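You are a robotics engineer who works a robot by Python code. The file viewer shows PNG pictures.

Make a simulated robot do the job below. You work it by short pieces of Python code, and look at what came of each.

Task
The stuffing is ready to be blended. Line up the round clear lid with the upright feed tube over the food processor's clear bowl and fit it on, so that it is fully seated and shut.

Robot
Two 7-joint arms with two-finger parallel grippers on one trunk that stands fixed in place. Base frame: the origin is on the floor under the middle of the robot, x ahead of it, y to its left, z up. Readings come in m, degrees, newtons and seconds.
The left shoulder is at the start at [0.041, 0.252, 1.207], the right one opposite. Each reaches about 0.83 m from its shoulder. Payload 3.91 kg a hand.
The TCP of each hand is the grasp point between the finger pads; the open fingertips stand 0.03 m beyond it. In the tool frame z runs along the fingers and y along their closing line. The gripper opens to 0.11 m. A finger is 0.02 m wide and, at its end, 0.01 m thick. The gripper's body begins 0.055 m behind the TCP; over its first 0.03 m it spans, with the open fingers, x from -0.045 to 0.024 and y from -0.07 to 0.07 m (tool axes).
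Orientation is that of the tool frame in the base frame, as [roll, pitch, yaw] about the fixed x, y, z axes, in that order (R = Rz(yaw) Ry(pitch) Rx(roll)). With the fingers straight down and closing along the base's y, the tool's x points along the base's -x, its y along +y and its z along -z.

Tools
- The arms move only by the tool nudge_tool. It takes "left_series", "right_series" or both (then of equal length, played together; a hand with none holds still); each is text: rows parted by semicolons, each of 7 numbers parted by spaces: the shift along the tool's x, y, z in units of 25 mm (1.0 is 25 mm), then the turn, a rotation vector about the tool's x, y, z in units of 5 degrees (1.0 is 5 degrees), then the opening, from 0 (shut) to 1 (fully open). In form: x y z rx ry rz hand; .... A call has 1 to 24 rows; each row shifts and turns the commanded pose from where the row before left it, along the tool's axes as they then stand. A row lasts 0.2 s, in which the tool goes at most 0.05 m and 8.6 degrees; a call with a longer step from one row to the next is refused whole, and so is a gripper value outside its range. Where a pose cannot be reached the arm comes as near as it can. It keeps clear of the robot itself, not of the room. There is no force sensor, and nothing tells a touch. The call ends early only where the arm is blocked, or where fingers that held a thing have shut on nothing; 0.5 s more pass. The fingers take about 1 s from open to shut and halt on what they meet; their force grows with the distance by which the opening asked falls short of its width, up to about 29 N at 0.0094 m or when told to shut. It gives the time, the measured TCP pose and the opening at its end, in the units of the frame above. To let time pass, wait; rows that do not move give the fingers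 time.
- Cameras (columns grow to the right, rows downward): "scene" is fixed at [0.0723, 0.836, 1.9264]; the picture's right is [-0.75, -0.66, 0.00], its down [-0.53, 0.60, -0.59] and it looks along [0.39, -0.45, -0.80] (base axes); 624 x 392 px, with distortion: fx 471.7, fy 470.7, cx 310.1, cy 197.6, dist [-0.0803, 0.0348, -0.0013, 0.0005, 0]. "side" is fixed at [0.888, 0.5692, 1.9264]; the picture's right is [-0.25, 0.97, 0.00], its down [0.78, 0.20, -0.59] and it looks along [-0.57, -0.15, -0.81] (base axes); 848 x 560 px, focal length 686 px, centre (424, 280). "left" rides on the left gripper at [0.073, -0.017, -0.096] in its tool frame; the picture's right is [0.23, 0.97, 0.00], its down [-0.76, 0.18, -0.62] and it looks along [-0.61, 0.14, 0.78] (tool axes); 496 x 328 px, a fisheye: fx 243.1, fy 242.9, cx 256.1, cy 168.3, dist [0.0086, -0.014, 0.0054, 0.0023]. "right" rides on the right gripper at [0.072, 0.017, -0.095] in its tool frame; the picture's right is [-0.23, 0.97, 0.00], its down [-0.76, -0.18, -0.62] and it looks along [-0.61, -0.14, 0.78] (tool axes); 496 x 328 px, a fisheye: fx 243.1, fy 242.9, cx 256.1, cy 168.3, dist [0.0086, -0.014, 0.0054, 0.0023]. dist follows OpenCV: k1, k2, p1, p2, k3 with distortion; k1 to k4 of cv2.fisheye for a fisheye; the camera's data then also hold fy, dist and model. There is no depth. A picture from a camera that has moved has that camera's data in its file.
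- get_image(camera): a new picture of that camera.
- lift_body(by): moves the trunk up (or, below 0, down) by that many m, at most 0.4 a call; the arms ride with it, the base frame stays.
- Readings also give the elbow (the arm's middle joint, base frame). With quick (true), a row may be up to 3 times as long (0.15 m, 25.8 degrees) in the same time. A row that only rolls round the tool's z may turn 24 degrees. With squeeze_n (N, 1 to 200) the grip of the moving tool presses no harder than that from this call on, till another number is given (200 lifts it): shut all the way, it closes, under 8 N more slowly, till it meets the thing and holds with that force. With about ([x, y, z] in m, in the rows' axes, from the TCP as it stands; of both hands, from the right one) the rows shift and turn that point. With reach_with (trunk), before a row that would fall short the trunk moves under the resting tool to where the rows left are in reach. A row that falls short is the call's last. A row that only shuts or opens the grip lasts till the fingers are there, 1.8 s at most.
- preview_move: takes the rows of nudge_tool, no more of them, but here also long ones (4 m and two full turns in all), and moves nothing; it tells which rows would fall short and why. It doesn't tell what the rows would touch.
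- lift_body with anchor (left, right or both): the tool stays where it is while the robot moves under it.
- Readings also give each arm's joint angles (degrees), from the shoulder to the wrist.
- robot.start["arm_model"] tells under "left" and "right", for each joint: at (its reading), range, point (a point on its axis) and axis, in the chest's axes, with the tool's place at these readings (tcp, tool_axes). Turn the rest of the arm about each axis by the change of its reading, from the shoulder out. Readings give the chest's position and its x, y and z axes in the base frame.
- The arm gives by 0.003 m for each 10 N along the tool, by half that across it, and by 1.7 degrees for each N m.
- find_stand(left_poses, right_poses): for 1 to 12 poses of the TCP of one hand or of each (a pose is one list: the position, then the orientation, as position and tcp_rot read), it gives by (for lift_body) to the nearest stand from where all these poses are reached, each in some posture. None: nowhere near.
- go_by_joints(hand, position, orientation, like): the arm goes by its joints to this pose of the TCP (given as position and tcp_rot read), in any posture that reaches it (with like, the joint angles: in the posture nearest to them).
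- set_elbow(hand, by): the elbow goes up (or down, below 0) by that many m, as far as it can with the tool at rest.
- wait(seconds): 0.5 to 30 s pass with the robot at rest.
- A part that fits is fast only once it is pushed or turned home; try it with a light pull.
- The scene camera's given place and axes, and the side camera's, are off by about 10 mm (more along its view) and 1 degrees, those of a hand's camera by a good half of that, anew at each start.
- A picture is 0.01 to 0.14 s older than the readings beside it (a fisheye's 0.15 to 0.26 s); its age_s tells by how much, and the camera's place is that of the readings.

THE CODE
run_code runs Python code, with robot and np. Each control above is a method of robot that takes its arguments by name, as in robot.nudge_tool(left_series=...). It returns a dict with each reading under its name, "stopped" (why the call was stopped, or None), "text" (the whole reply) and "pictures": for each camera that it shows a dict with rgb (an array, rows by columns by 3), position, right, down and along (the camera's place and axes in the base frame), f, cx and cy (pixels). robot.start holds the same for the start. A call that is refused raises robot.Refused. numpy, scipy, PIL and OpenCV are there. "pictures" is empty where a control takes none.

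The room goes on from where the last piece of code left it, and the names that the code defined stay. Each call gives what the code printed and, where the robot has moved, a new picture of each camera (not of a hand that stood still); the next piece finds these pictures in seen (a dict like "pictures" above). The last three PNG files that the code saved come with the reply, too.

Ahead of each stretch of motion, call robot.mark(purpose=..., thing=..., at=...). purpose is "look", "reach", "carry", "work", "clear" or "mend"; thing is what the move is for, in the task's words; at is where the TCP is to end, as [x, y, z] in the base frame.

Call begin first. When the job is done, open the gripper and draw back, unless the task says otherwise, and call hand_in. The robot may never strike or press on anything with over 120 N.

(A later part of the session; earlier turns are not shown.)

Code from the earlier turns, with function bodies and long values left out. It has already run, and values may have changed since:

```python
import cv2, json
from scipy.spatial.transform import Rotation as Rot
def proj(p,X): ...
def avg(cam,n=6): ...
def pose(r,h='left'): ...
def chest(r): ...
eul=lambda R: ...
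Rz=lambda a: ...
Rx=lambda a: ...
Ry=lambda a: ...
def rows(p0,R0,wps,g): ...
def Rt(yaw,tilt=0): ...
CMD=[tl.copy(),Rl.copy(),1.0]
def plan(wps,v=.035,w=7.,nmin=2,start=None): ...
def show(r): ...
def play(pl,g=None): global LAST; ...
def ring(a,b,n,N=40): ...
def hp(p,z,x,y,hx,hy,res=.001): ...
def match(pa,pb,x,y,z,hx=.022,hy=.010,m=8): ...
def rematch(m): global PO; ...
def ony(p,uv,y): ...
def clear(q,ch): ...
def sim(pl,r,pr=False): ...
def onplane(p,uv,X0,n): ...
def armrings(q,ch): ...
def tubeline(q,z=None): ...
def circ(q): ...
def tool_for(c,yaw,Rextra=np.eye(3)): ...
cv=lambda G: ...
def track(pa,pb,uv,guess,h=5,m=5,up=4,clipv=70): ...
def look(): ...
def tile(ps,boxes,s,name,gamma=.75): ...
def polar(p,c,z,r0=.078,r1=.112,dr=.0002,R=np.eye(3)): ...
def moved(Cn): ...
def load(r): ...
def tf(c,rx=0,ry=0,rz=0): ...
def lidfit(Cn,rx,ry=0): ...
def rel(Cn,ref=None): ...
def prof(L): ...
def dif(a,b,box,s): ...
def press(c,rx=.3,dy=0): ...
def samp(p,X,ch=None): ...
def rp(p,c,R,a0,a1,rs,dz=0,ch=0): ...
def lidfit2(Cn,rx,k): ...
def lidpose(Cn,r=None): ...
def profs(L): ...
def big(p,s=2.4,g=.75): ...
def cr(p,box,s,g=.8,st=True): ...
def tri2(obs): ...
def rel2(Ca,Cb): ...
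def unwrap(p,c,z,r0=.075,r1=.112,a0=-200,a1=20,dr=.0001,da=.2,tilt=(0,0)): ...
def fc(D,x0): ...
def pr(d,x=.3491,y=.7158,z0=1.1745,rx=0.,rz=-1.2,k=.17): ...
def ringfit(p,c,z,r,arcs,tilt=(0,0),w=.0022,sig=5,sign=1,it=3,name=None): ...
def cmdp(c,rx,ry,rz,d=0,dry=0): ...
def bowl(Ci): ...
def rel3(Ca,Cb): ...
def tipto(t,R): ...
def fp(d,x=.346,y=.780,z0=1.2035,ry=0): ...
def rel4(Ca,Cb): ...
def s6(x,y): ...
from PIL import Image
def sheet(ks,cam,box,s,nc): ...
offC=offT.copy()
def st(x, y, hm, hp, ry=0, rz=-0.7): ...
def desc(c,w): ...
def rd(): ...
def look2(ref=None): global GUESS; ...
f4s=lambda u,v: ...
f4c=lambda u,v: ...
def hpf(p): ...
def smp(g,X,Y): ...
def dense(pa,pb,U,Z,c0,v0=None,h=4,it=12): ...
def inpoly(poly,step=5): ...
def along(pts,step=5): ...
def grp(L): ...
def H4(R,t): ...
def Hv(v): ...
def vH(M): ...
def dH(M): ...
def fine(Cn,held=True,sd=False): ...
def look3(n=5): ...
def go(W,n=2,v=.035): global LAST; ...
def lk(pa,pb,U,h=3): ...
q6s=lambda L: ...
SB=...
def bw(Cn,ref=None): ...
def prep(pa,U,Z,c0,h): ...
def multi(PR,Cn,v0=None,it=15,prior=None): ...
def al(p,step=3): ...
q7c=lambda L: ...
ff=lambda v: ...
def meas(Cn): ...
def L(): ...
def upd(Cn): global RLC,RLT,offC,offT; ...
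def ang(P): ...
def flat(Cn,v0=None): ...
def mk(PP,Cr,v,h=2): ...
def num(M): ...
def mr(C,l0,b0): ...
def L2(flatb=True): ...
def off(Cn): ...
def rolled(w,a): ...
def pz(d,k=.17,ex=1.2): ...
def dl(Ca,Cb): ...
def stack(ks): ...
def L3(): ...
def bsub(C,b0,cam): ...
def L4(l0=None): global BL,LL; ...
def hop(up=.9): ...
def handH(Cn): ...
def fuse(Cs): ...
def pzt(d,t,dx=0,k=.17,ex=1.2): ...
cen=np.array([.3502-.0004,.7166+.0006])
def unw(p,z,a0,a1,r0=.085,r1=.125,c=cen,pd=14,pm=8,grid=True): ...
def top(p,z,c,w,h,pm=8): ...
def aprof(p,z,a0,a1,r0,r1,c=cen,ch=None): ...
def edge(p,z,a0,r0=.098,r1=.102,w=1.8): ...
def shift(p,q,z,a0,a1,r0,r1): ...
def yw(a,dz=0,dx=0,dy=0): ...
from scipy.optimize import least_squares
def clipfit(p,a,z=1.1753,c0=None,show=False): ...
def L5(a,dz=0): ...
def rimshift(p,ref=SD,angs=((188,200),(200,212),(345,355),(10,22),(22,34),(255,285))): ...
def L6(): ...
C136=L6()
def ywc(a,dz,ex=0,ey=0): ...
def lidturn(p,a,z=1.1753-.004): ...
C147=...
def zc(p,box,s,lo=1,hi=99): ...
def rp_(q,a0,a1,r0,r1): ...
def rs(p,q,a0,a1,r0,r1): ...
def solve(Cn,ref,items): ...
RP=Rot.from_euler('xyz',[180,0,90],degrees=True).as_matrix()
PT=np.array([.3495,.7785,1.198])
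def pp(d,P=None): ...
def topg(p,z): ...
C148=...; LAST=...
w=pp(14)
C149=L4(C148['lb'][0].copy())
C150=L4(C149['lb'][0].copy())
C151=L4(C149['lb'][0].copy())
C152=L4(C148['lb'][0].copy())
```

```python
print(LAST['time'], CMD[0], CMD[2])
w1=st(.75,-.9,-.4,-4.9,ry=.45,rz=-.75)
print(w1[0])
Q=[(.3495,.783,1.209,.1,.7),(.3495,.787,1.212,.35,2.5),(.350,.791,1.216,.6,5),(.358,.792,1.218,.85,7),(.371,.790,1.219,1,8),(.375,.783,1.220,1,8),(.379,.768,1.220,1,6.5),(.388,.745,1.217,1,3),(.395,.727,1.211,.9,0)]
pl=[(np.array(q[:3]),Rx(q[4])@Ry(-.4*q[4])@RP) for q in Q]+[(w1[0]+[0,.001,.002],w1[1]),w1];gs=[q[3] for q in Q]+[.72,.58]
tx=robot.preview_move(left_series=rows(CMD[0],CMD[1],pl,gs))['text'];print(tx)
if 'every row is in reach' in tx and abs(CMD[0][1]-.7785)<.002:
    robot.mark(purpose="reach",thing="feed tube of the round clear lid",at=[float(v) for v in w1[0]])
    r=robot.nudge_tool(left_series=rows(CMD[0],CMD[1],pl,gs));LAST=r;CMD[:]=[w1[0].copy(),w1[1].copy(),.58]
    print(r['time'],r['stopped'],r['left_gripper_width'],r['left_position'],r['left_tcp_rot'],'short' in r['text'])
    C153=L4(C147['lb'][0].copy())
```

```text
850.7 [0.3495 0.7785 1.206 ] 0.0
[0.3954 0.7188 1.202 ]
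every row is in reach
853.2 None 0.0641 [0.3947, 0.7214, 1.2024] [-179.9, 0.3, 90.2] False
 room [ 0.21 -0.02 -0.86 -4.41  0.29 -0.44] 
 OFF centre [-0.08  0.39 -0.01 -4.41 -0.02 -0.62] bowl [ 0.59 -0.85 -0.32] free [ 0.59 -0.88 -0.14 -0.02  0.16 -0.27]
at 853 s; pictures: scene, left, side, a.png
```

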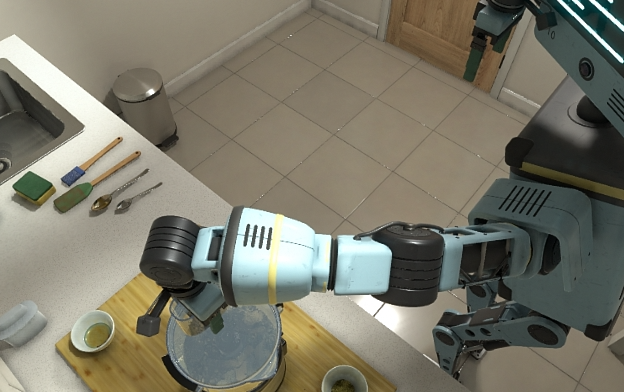

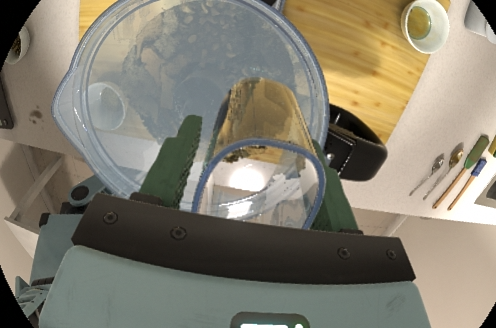

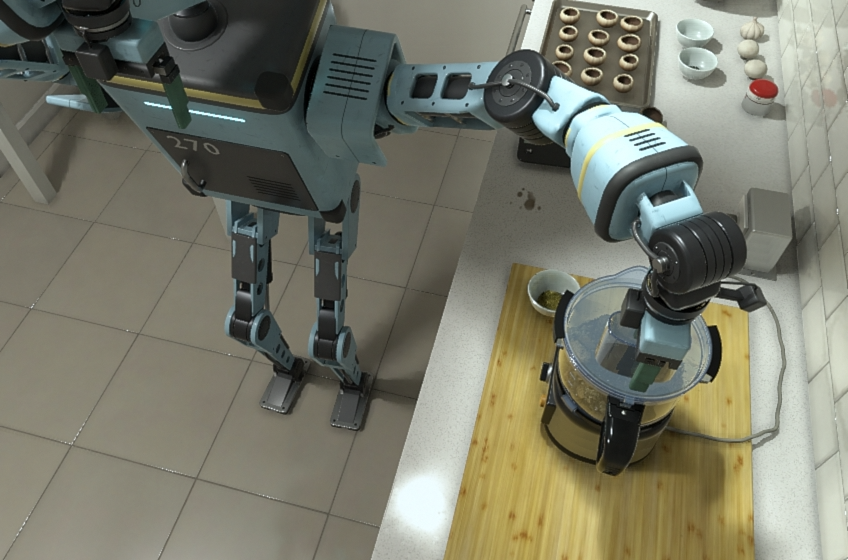

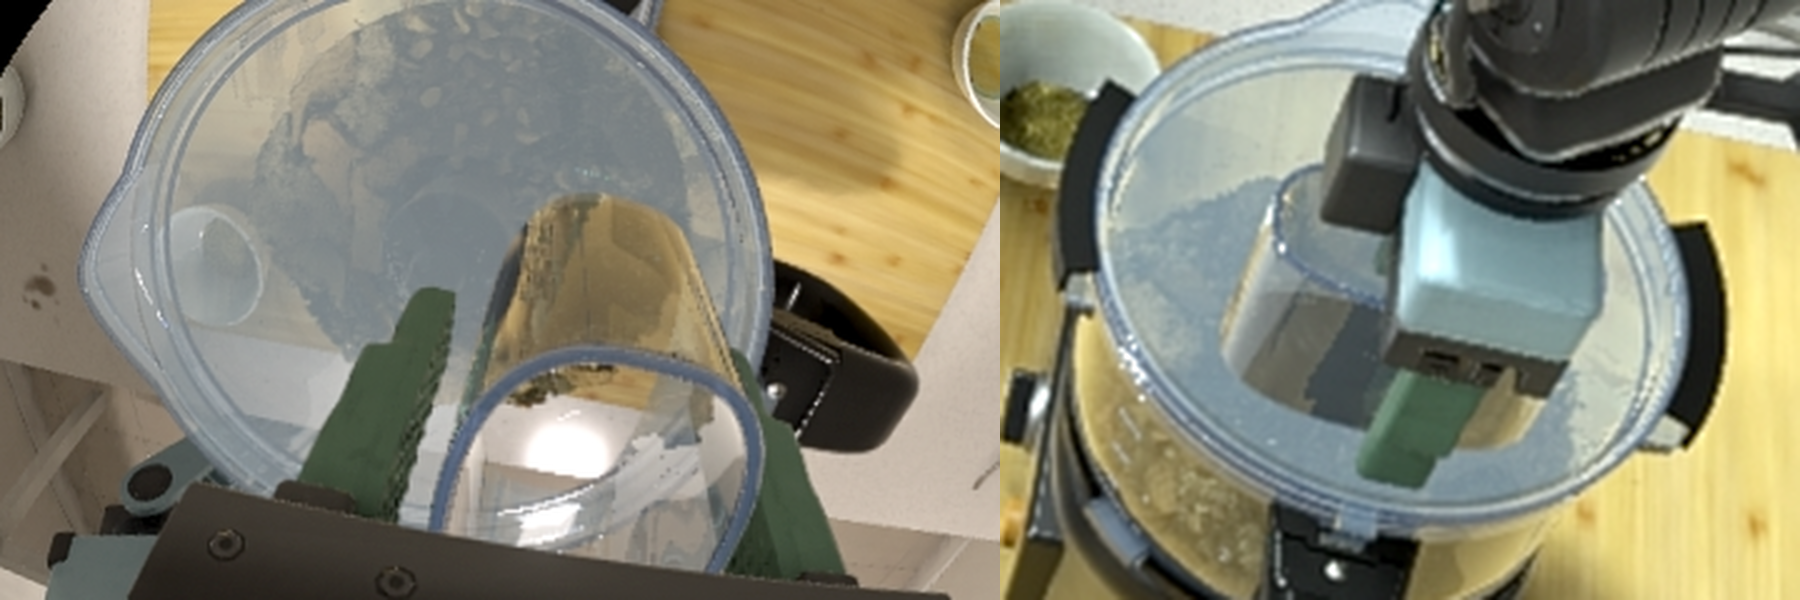

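```python
print(LAST['time'], CMD[0], CMD[2])
S=[.75,-1.3,12.,12.6];RY=.5;RZ=-.7
wh=st(*S,ry=RY,rz=RZ)
if CMD[2]>0:
    robot.mark(purpose="carry",thing="round clear lid",at=[float(v) for v in wh[0]])
    r=robot.nudge_tool(left_series="0 0 0 0 0 0 0");LAST=r;CMD[2]=0.
    go([st(.75,-1.2,1.2,1.8,ry=RY,rz=RZ),wh],3)
C154=L4()
```

```text
853.2 [0.3954 0.7188 1.202 ] 0.58
856.0 None 0.0518 [0.0211, 0.0002, 1.2127] 
cmd  x 0.75 y -1.30 hm 12.00 hp 12.60 ry 0.50 rz -0.70
hand x 0.99 y -0.11 hm 11.76 hp 12.09 ry 0.34 rz -0.40
 room [ 0.04 -0.45 11.83 13.35  0.24 -0.44] 
 OFF centre [-0.25  0.02 12.69 13.35 -0.06 -0.64] bowl [ 0.59 -0.92 -0.29] free [ 0.56 -0.97 -0.13  0.    0.12 -0.25]
at 856 s; pictures: scene, left, side, a.png
```

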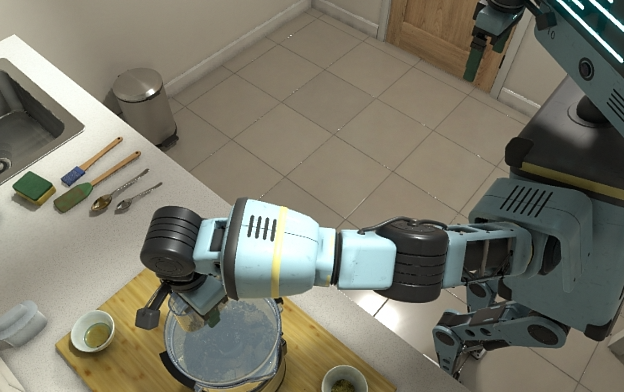

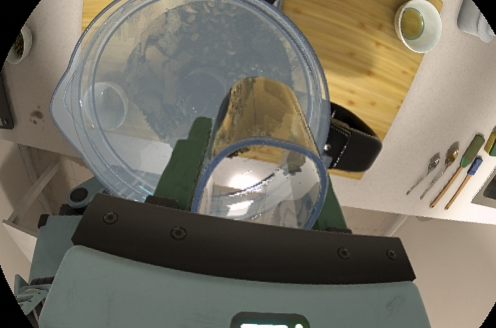

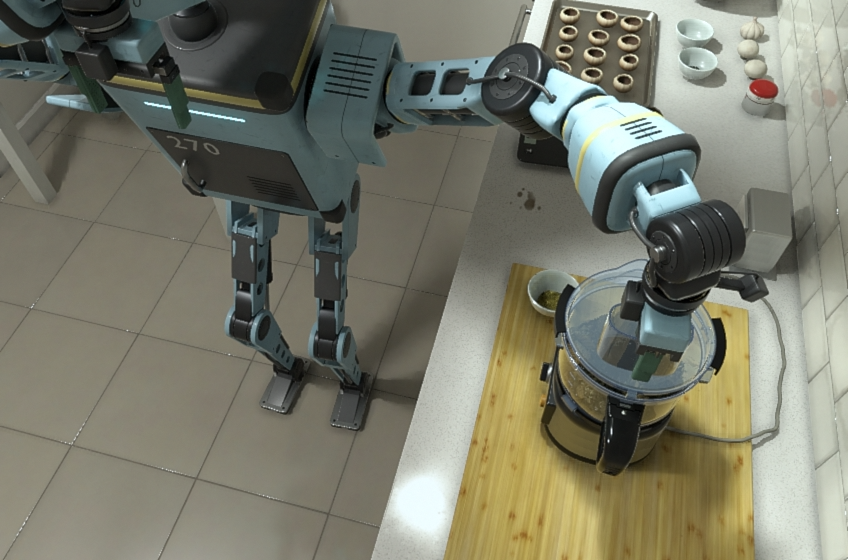

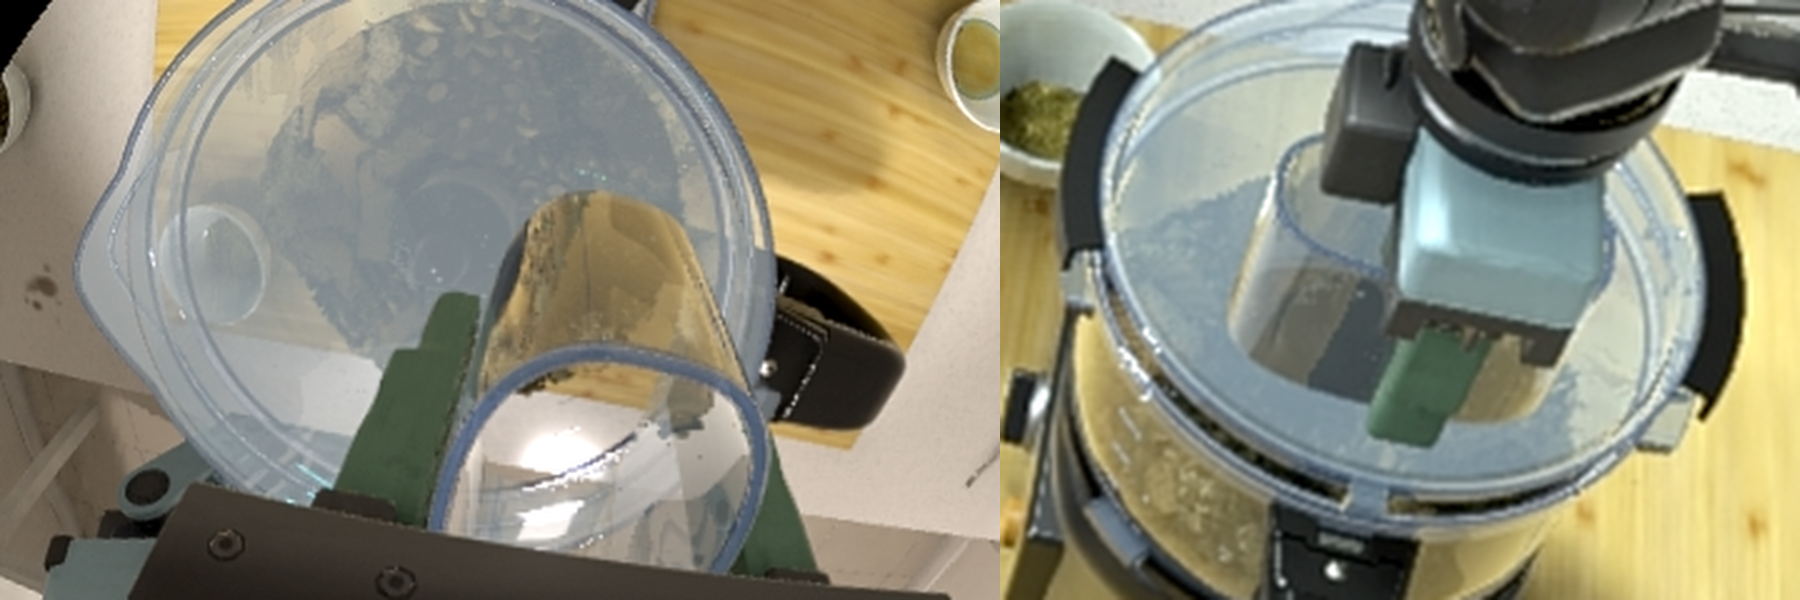

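```python
Wg=st(.85,-1.3,-.4,-.4,ry=.5,rz=-.7);cl=Wg[0]+Wg[1]@offC
EX,EY=0.,0.
def ywc(a,dz,ex=0,ey=0):
    k=a/45.;return yw(a,dz,-1.8*k+EX+ex,-.7*k+EY+ey)
def rp_(q,a0,a1,r0,r1,z=1.175):
    r=np.arange(r0,r1,.00005);Aa,Rr_=np.meshgrid(np.radians(np.linspace(a0,a1,25)),r)
    uv=proj(q,np.stack([cen[0]+Rr_*np.cos(Aa),cen[1]+Rr_*np.sin(Aa),Aa*0+z],-1).reshape(-1,3)).reshape(*Aa.shape,2).astype(np.float32)
    return cv2.remap(q['rgb'].astype(np.float32).mean(2),uv[...,0],uv[...,1],cv2.INTER_CUBIC).mean(1)
I3=[('scene',a,a+8,.085,.094) for a in(165,173,180,193)]+[('side',a,a+8,.087,.096) for a in(-14,-6,10,18)]+[('side',a,a+5,.088,.095) for a in(180,185)]+[('side',a,a+8,.086,.096) for a in(258,266,274)]
def sol(Cn,dz=0,ref=None,base=(.89,.43,-.07),items=None):
    ref=ref or C136;A=[];b=[]
    for c,a0,a1,r0,r1 in (items or I3):
        cc=cv2.matchTemplate(rp_(Cn[c],a0,a1,r0-.003,r1+.003,1.175+dz*1e-3)[None],rp_(ref[c],a0,a1,r0,r1)[None],cv2.TM_CCOEFF_NORMED)[0]
        if cc.max()<.7 or cc.argmax() in(0,len(cc)-1):continue
        a=np.radians((a0+a1)/2);u=np.array([np.cos(a),np.sin(a)]);P=cen+.09*u;pc=Cn[c]['position'];k=-(u@(pc[:2]-P))/(pc[2]-1.175)
        A.append([u[0],u[1],k,k*u[0]]);b.append(cc.argmax()*.05-3)
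    A=np.array(A);b=np.array(b);v=least_squares(lambda v:np.r_[A@v-b,.1*v[3]],np.zeros(4),loss='soft_l1',f_scale=.1).x
    o=v+[base[0],base[1],base[2]+dz,0];print(' lid rel C128',o.round(2),len(b),'rms %.2f'%(A@v-b).std());return o
def L7(dz):
    G={c:dict(avg(c,4),cam=c) for c in('left','side','scene')};Cn=cv(G);t,R=pose(LAST)
    c=t+R@Wg[1].T@(cl-Wg[0]);cc=CMD[0]+CMD[1]@Wg[1].T@(cl-Wg[0]);Rr=R@CMD[1].T
    print(' cmd centre',((cc-cl)*1e3).round(2),'hand',((c-cl)*1e3).round(2),'rot err',np.degrees(Rot.from_matrix(Rr).as_rotvec()).round(2))
    Cn['s']=sol(Cn,dz);print(' bowl px',{n:lk(C154['side'],Cn['side'],SB[n],2 if 'ledge' in n else 3).round(2).tolist() for n in('handle','hend','ledge+','base')})
    Image.fromarray(np.hstack([cr(Cn['left'],(20,0,420,240),2.5),cr(Cn['side'],(530,260,740,410),4)])).save('a.png');return Cn
print('bowl centre rel C128 lid: 0.77,-1.08')
for k,d in(('C133',-3.4),('C134',-4.5),('C135',-4)):sol(globals()[k],d)
w=ywc(45,9)
robot.mark(purpose="carry",thing="round clear lid",at=[float(v) for v in ywc(45,-4.5)[0]])
go([ywc(22,12),w],2)
C155=L7(9)
```

```text
bowl centre rel C128 lid: 0.77,-1.08
 lid rel C128 [ 1.71 -0.   -3.22  0.18] 13 rms 0.05
 lid rel C128 [ 1.18 -0.2  -4.32  0.08] 13 rms 0.05
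 lid rel C128 [ 1.46  0.26 -3.94  0.  ] 13 rms 0.10
858.1 None 0.0518 [0.0212, 0.0002, 1.2127] 
 cmd centre [-1.8 -0.7  9. ] hand [-1.32  0.37  9.9 ] rot err [ 0.11  0.02 -0.2 ]
 lid rel C128 [ 1.49 -1.83 10.92 -0.25] 13 rms 0.09
 bowl px {'handle': [0.0, 0.0], 'hend': [-0.04, 0.01], 'ledge+': [0.03, 0.06], 'base': [-0.01, 0.01]}
at 858 s; pictures: scene, left, side, a.png
```

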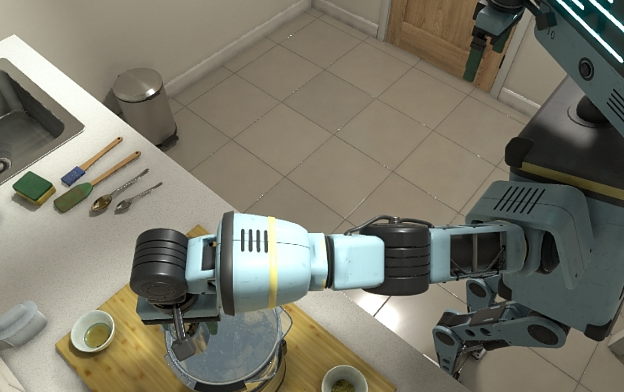

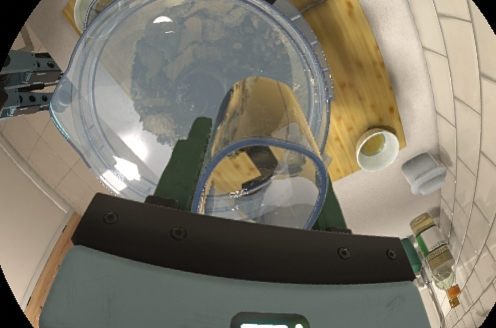

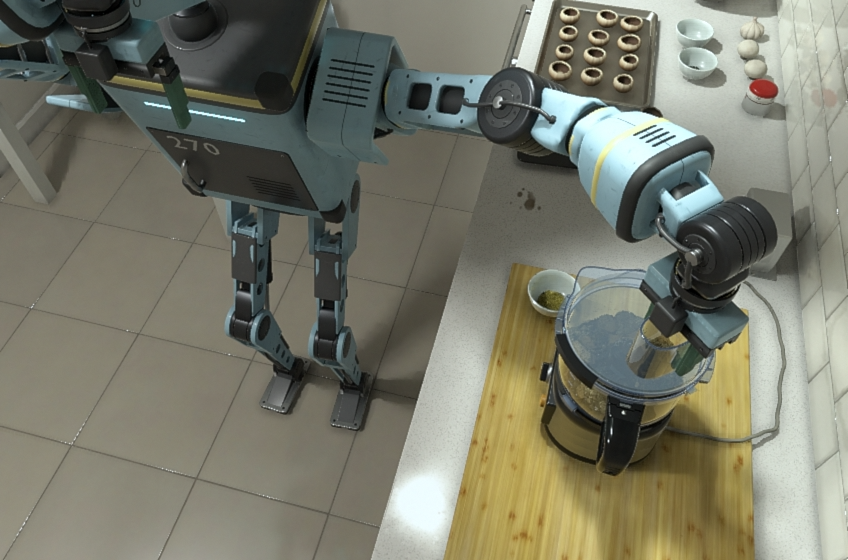

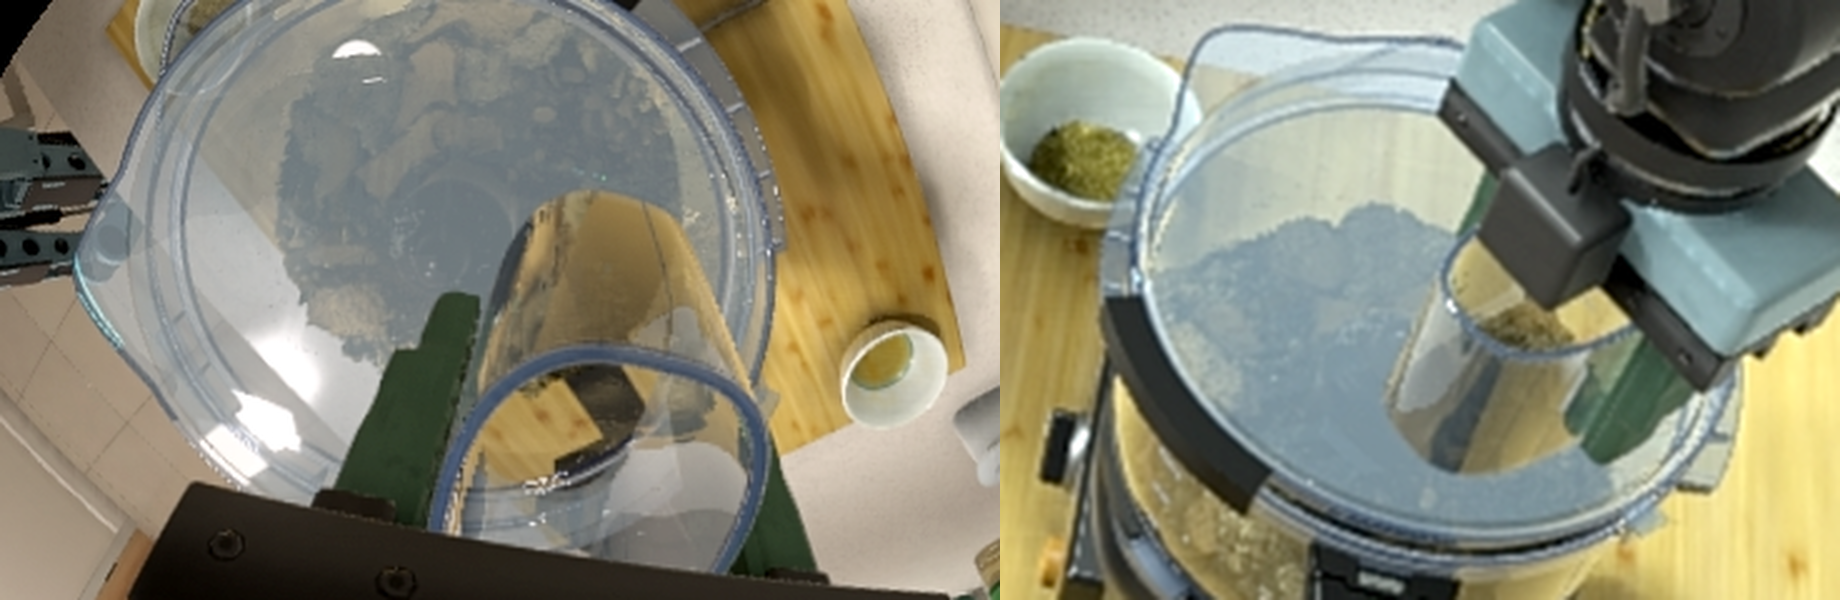

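```python
EX,EY=-.6,.7
go([ywc(45,7.5),ywc(45,-5.8)],3)
C156=L7(-3)
```

```text
859.6 None 0.0518 [0.0209, -0.0, 1.2128] 
 cmd centre [-2.4  0.  -5.8] hand [-1.24  1.17 -3.65] rot err [ 0.11 -0.26  0.19]
 lid rel C128 [ 0.94 -1.41 -3.06  0.37] 13 rms 0.05
 bowl px {'handle': [0.04, -0.02], 'hend': [-0.03, 0.01], 'ledge+': [0.09, 0.06], 'base': [0.0, -0.0]}
at 860 s; pictures: scene, left, side, a.png
```

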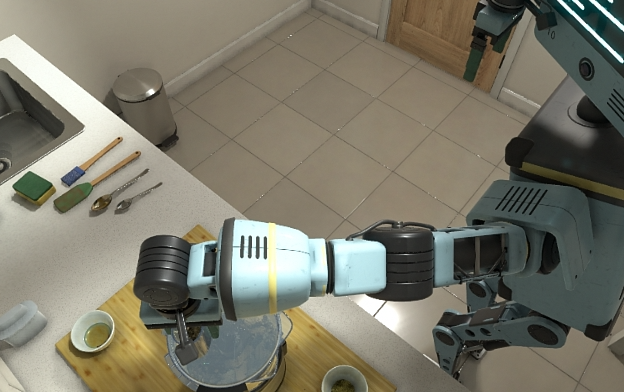

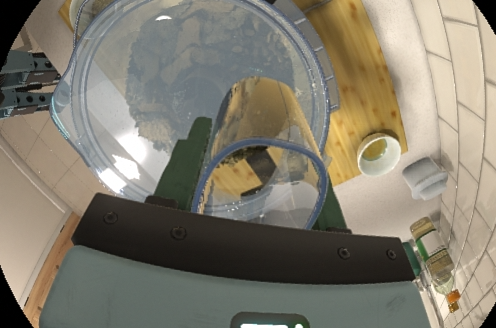

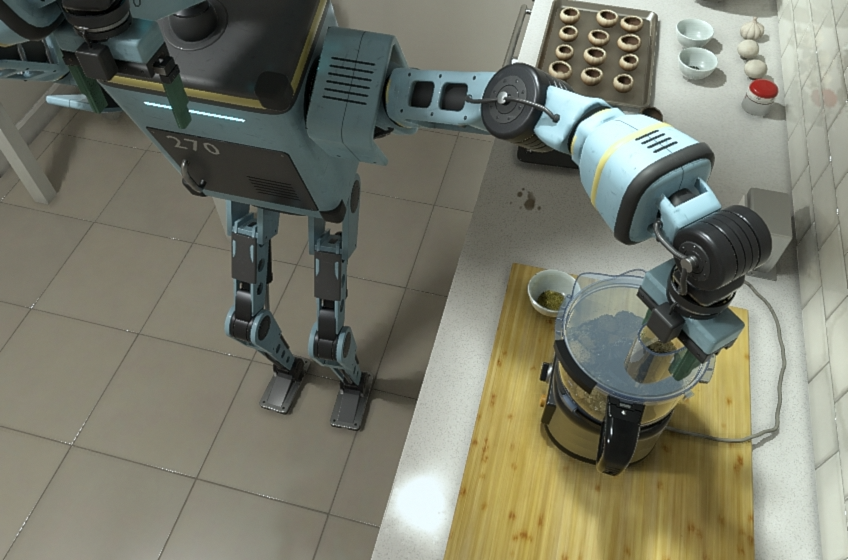

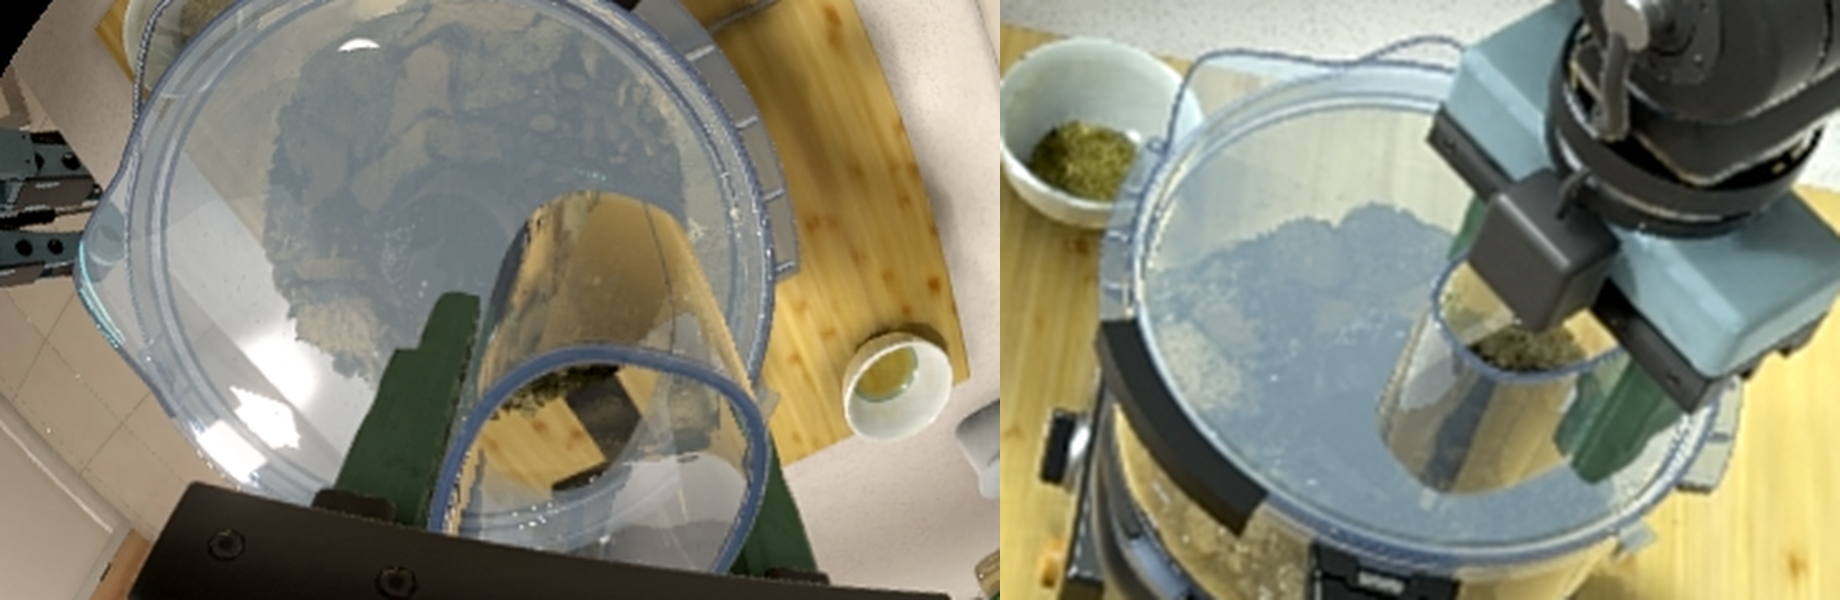

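```python
def prs(d,a=45): return ywc(a,-4.5-d,.08*d,.26*d+.3)
robot.mark(purpose="work",thing="round clear lid",at=[float(v) for v in ywc(45,-5.5)[0]])
go([prs(7)],3);C157=L7(-3.7)
go([prs(17.5)],3);C158=L7(-4.5)
```

```text
860.5 None 0.0518 [0.0203, -0.0005, 1.2134] 
 cmd centre [ -1.84   2.12 -11.5 ] hand [-1.02  1.27 -4.08] rot err [ 0.11 -0.12  0.2 ]
 lid rel C128 [ 1.13 -1.36 -3.41  0.1 ] 13 rms 0.04
 bowl px {'handle': [0.01, 0.01], 'hend': [-0.07, 0.07], 'ledge+': [-0.05, 0.08], 'base': [-0.01, -0.01]}
861.4 None 0.0518 [0.0198, -0.0014, 1.2144] 
 cmd centre [ -1.     4.85 -22.  ] hand [-1.42  1.77 -6.18] rot err [ 0.11 -0.12  0.2 ]
 lid rel C128 [ 1.31 -1.02 -4.25  0.26] 13 rms 0.09
 bowl px {'handle': [-0.0, -0.0], 'hend': [-0.09, 0.02], 'ledge+': [-0.1, 0.09], 'base': [-0.01, -0.0]}
at 861 s; pictures: scene, side, a.png
```

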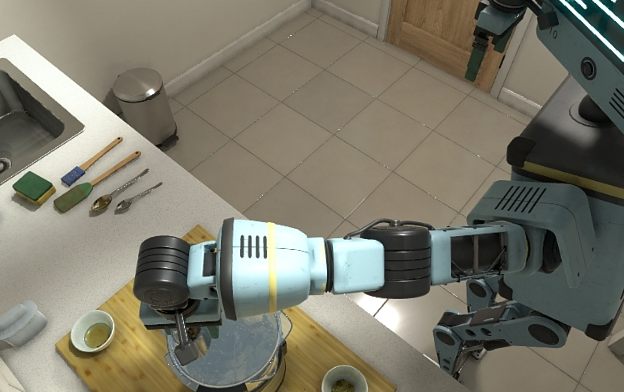

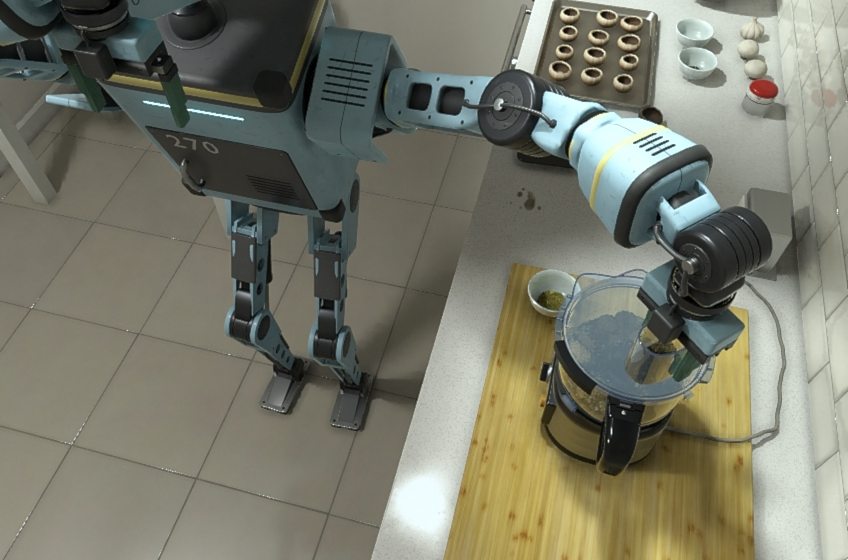

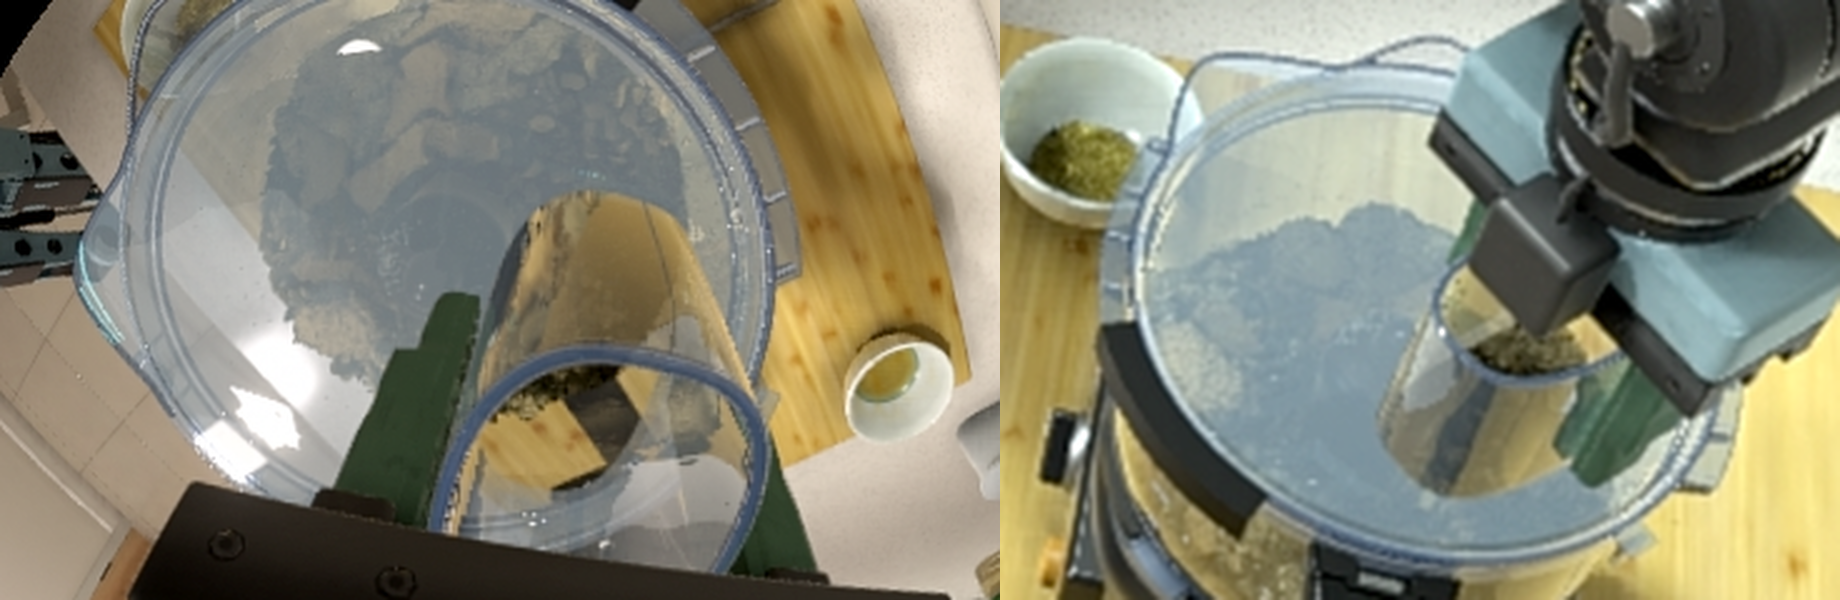

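```python
print(LAST['time'], CMD[0], CMD[2])
go([ywc(45,-6.6,.2,.4)],4);C159=L7(-4.3)
print(lidturn(C159['side'],45),lidturn(C158['side'],45))
```

```text
861.4 [0.38   0.7531 1.1823] 0.0
862.4 None 0.0518 [0.0222, 0.0001, 1.2126] 
 cmd centre [-2.2  0.4 -6.6] hand [-1.48  1.7  -6.15] rot err [ 0.18 -0.19  0.19]
 lid rel C128 [ 1.29 -1.07 -4.3   0.38] 13 rms 0.05
 bowl px {'handle': [-0.0, -0.01], 'hend': [-0.1, 0.04], 'ledge+': [-0.05, 0.11], 'base': [-0.0, -0.01]}
45.16 45.14
at 862 s; pictures: scene, side, a.png
```

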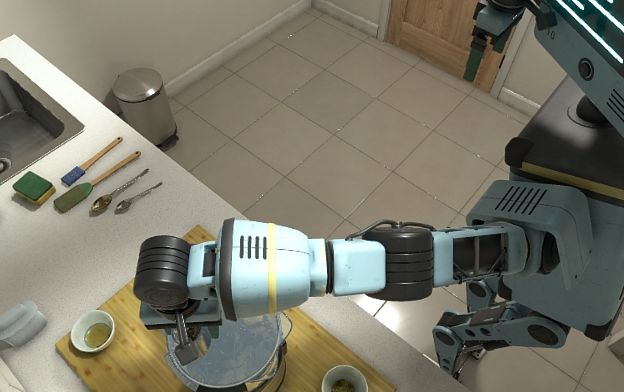

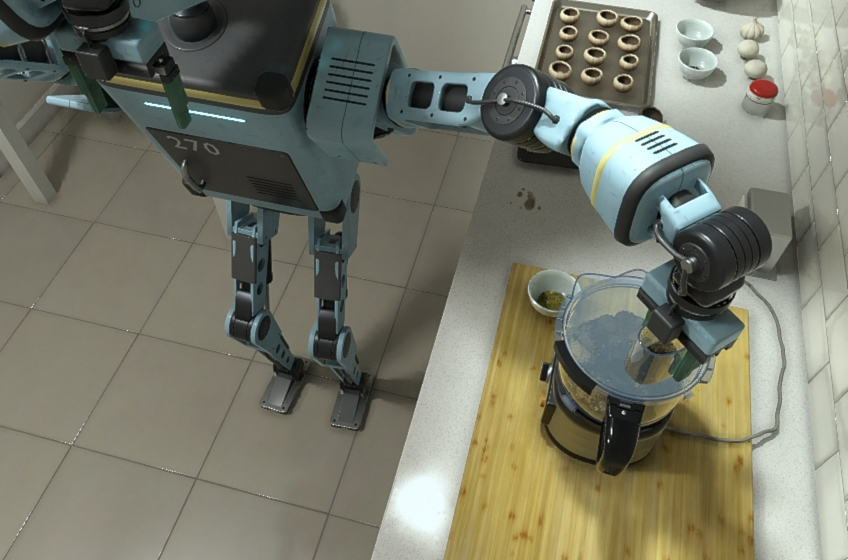

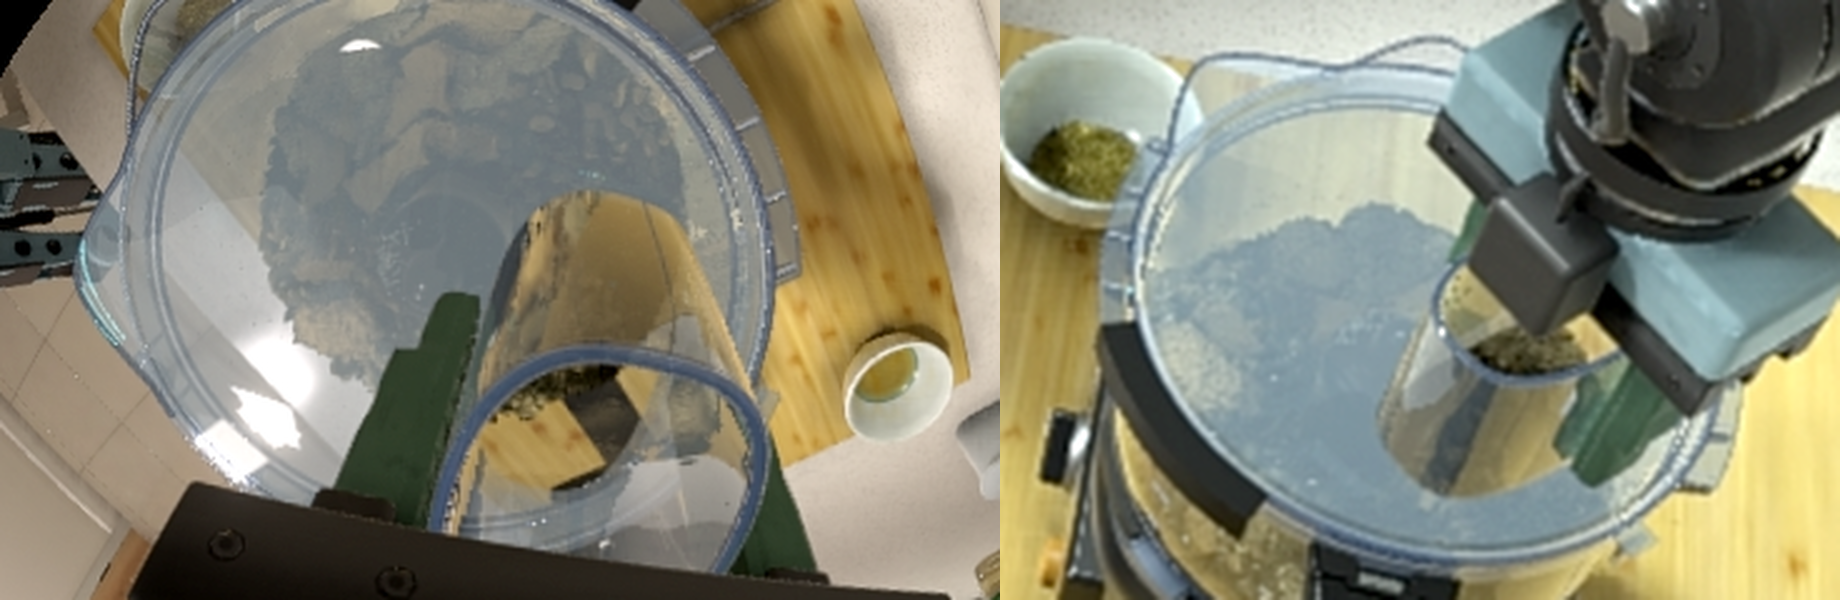

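```python
w=ywc(38,-6.8,.2,.4)
robot.mark(purpose="work",thing="round clear lid",at=[float(v) for v in w[0]])
go([w],5);C160=L7(-4.3)
def turns(C_,gs):
    print(' lid',[lidturn(C_['side'],a) for a in gs],'bowl',shift(C154['side'],C_['side'],1.160,-6,2,.110,.116),shift(C154['side'],C_['side'],1.160,61,67,.097,.102))
turns(C160,(38,40,42,44))
```

```text
863.7 None 0.0517 [0.0218, 0.0006, 1.2124] 
 cmd centre [-1.92  0.51 -6.8 ] hand [-0.49  3.03 -5.58] rot err [ 0.17 -0.07  1.5 ]
 lid rel C128 [ 2.5   0.31 -4.19  0.3 ] 13 rms 0.07
 bowl px {'handle': [-3.82, -0.26], 'hend': [-4.66, -0.76], 'ledge+': [-0.92, 4.11], 'base': [0.31, 0.53]}
 lid [np.float64(35.78), np.float64(38.64), np.float64(43.12), np.float64(43.08)] bowl (np.float64(-2.3), 0.997) (np.float64(0.56), 0.64)
at 864 s; pictures: scene, left, side, a.png
```

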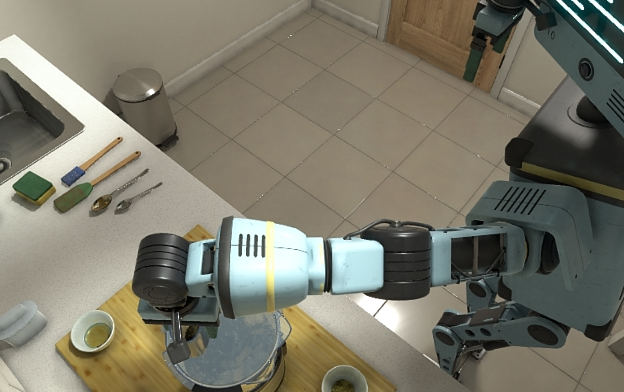

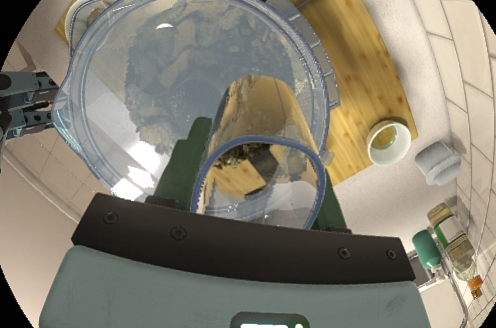

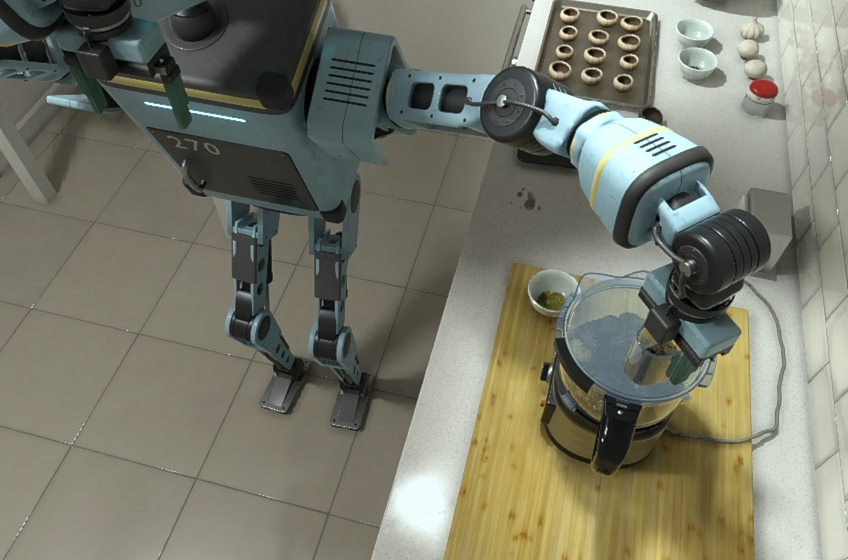

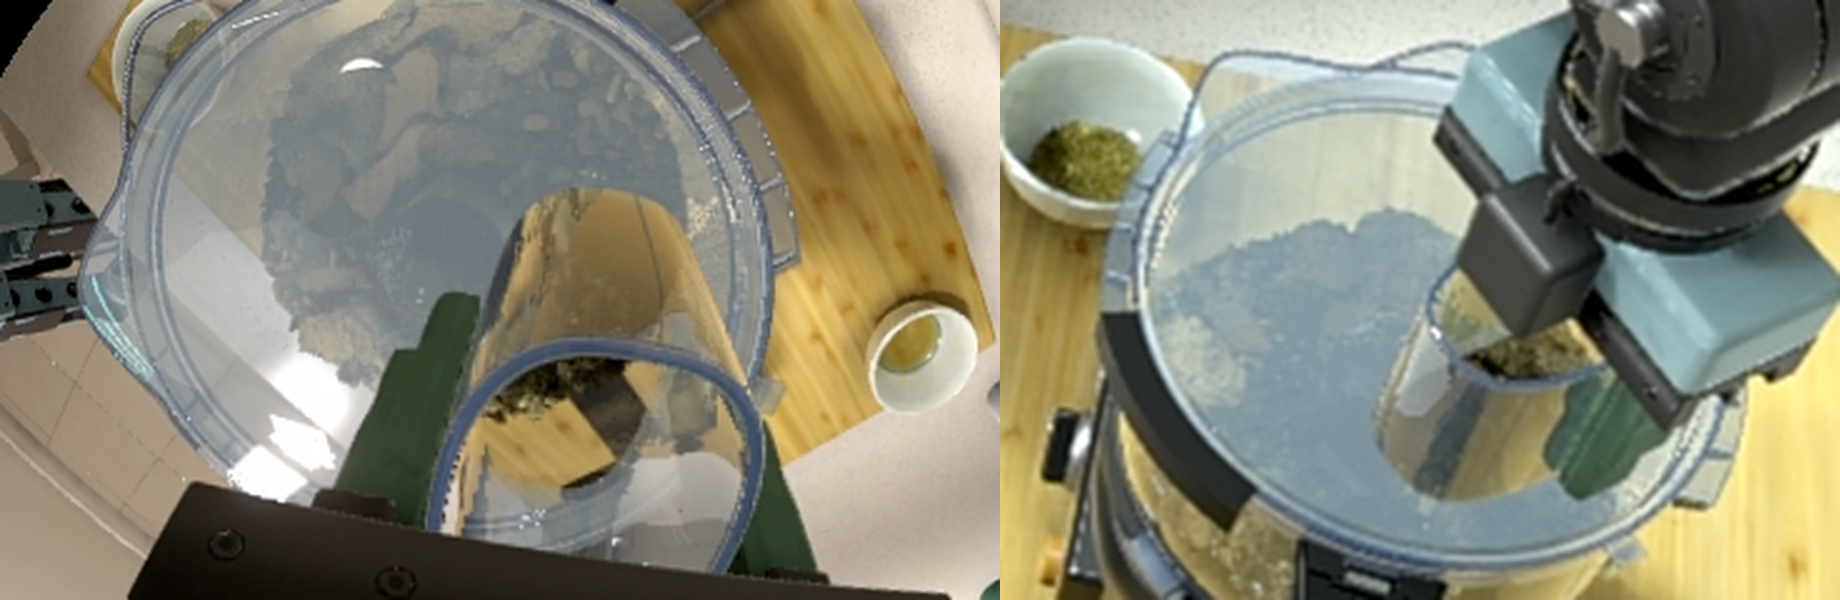

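```python
w=ywc(44.2,-6.6,.2,.4)
robot.mark(purpose="mend",thing="food processor's clear bowl",at=[float(v) for v in w[0]])
go([w],5);C161=L7(-4.3)
turns(C161,(44,45,46))
```

```text
865.4 None 0.0518 [0.0229, -0.0007, 1.2125] 
 cmd centre [-2.17  0.41 -6.6 ] hand [-2.51  1.18 -6.17] rot err [ 0.03 -0.19 -0.8 ]
 lid rel C128 [ 2.33 -0.95 -4.29  0.37] 13 rms 0.05
 bowl px {'handle': [1.09, 0.96], 'hend': [1.23, 1.33], 'ledge+': [0.33, 0.19], 'base': [0.27, 0.51]}
 lid [np.float64(46.26), np.float64(46.6), np.float64(46.46)] bowl (np.float64(0.74), 0.994) (np.float64(-0.22), 0.996)
at 870 s; pictures: scene, left, side, a.png
```

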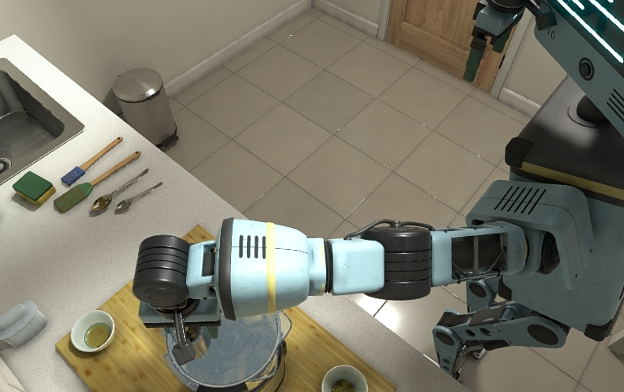

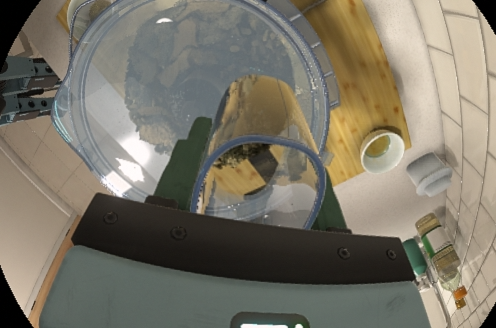

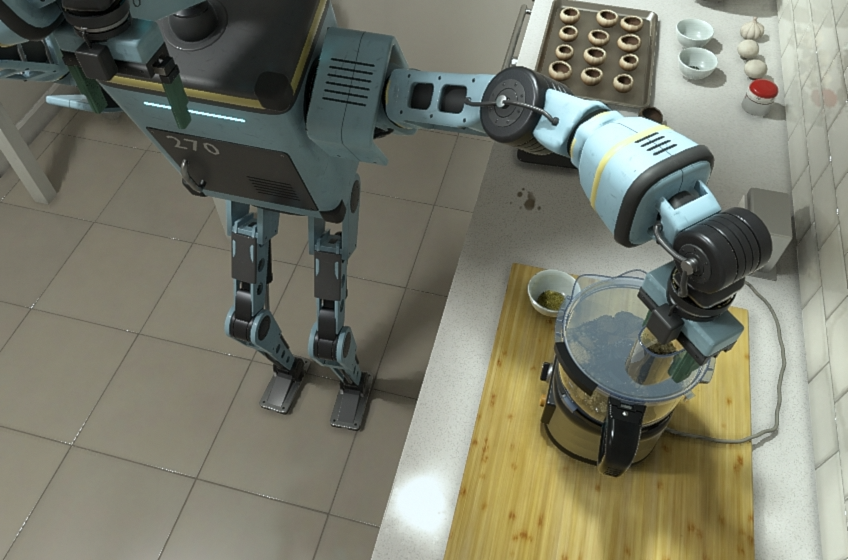

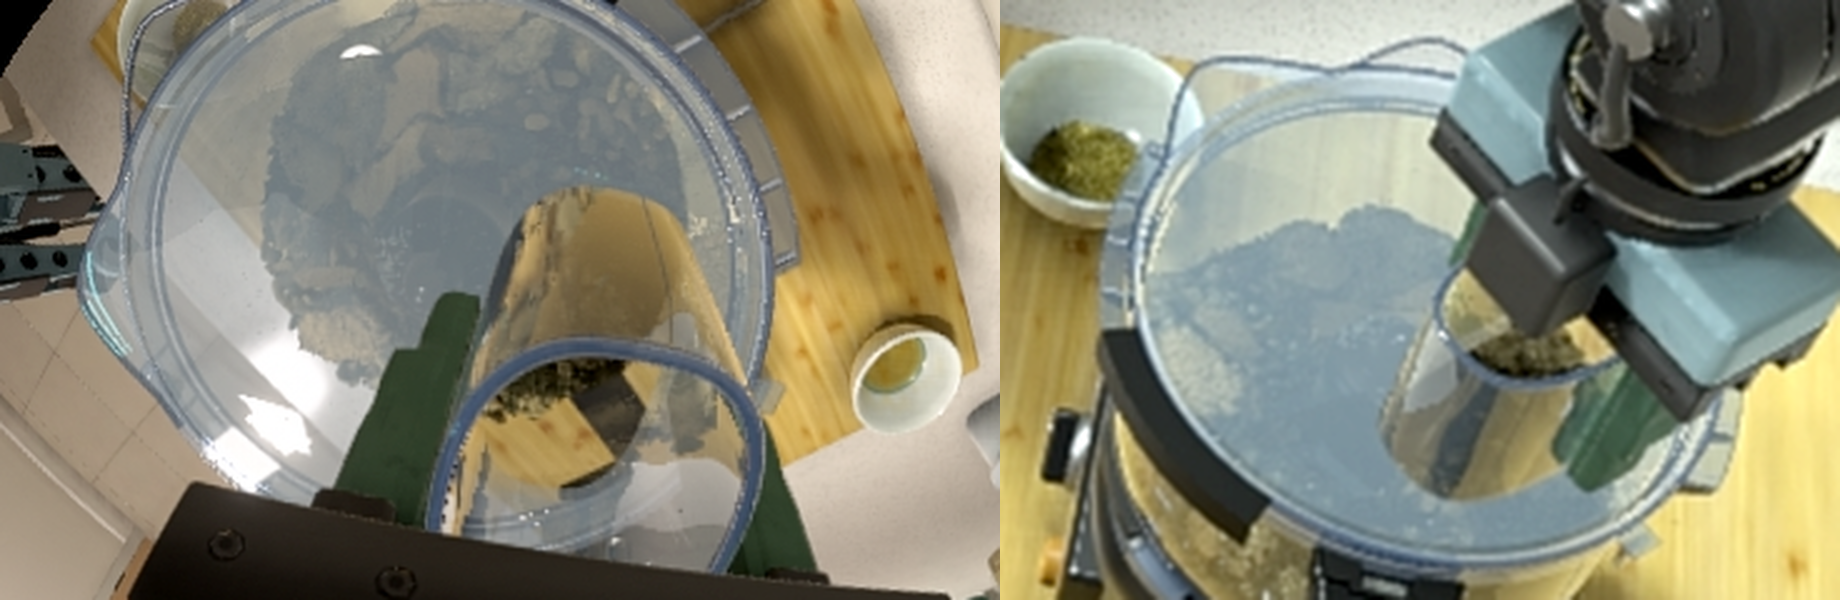

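```python
w=ywc(43.6,-4.7,-.2,.3)
robot.mark(purpose="work",thing="round clear lid",at=[float(v) for v in w[0]])
go([w],3);C162=L7(-4.)
turns(C162,(45,46))
```

```text
870.9 None 0.0518 [0.023, -0.0006, 1.2125] 
 cmd centre [-2.54  0.32 -4.7 ] hand [-2.64  1.32 -6.18] rot err [ 0.1  -0.12 -0.2 ]
 lid rel C128 [ 2.31 -0.9  -4.24  0.29] 13 rms 0.05
 bowl px {'handle': [1.12, 0.92], 'hend': [1.27, 1.34], 'ledge+': [0.43, 0.17], 'base': [0.29, 0.52]}
 lid [np.float64(46.62), np.float64(46.56)] bowl (np.float64(0.98), 0.99) (np.float64(-0.18), 0.998)
at 876 s; pictures: scene, side, a.png
```

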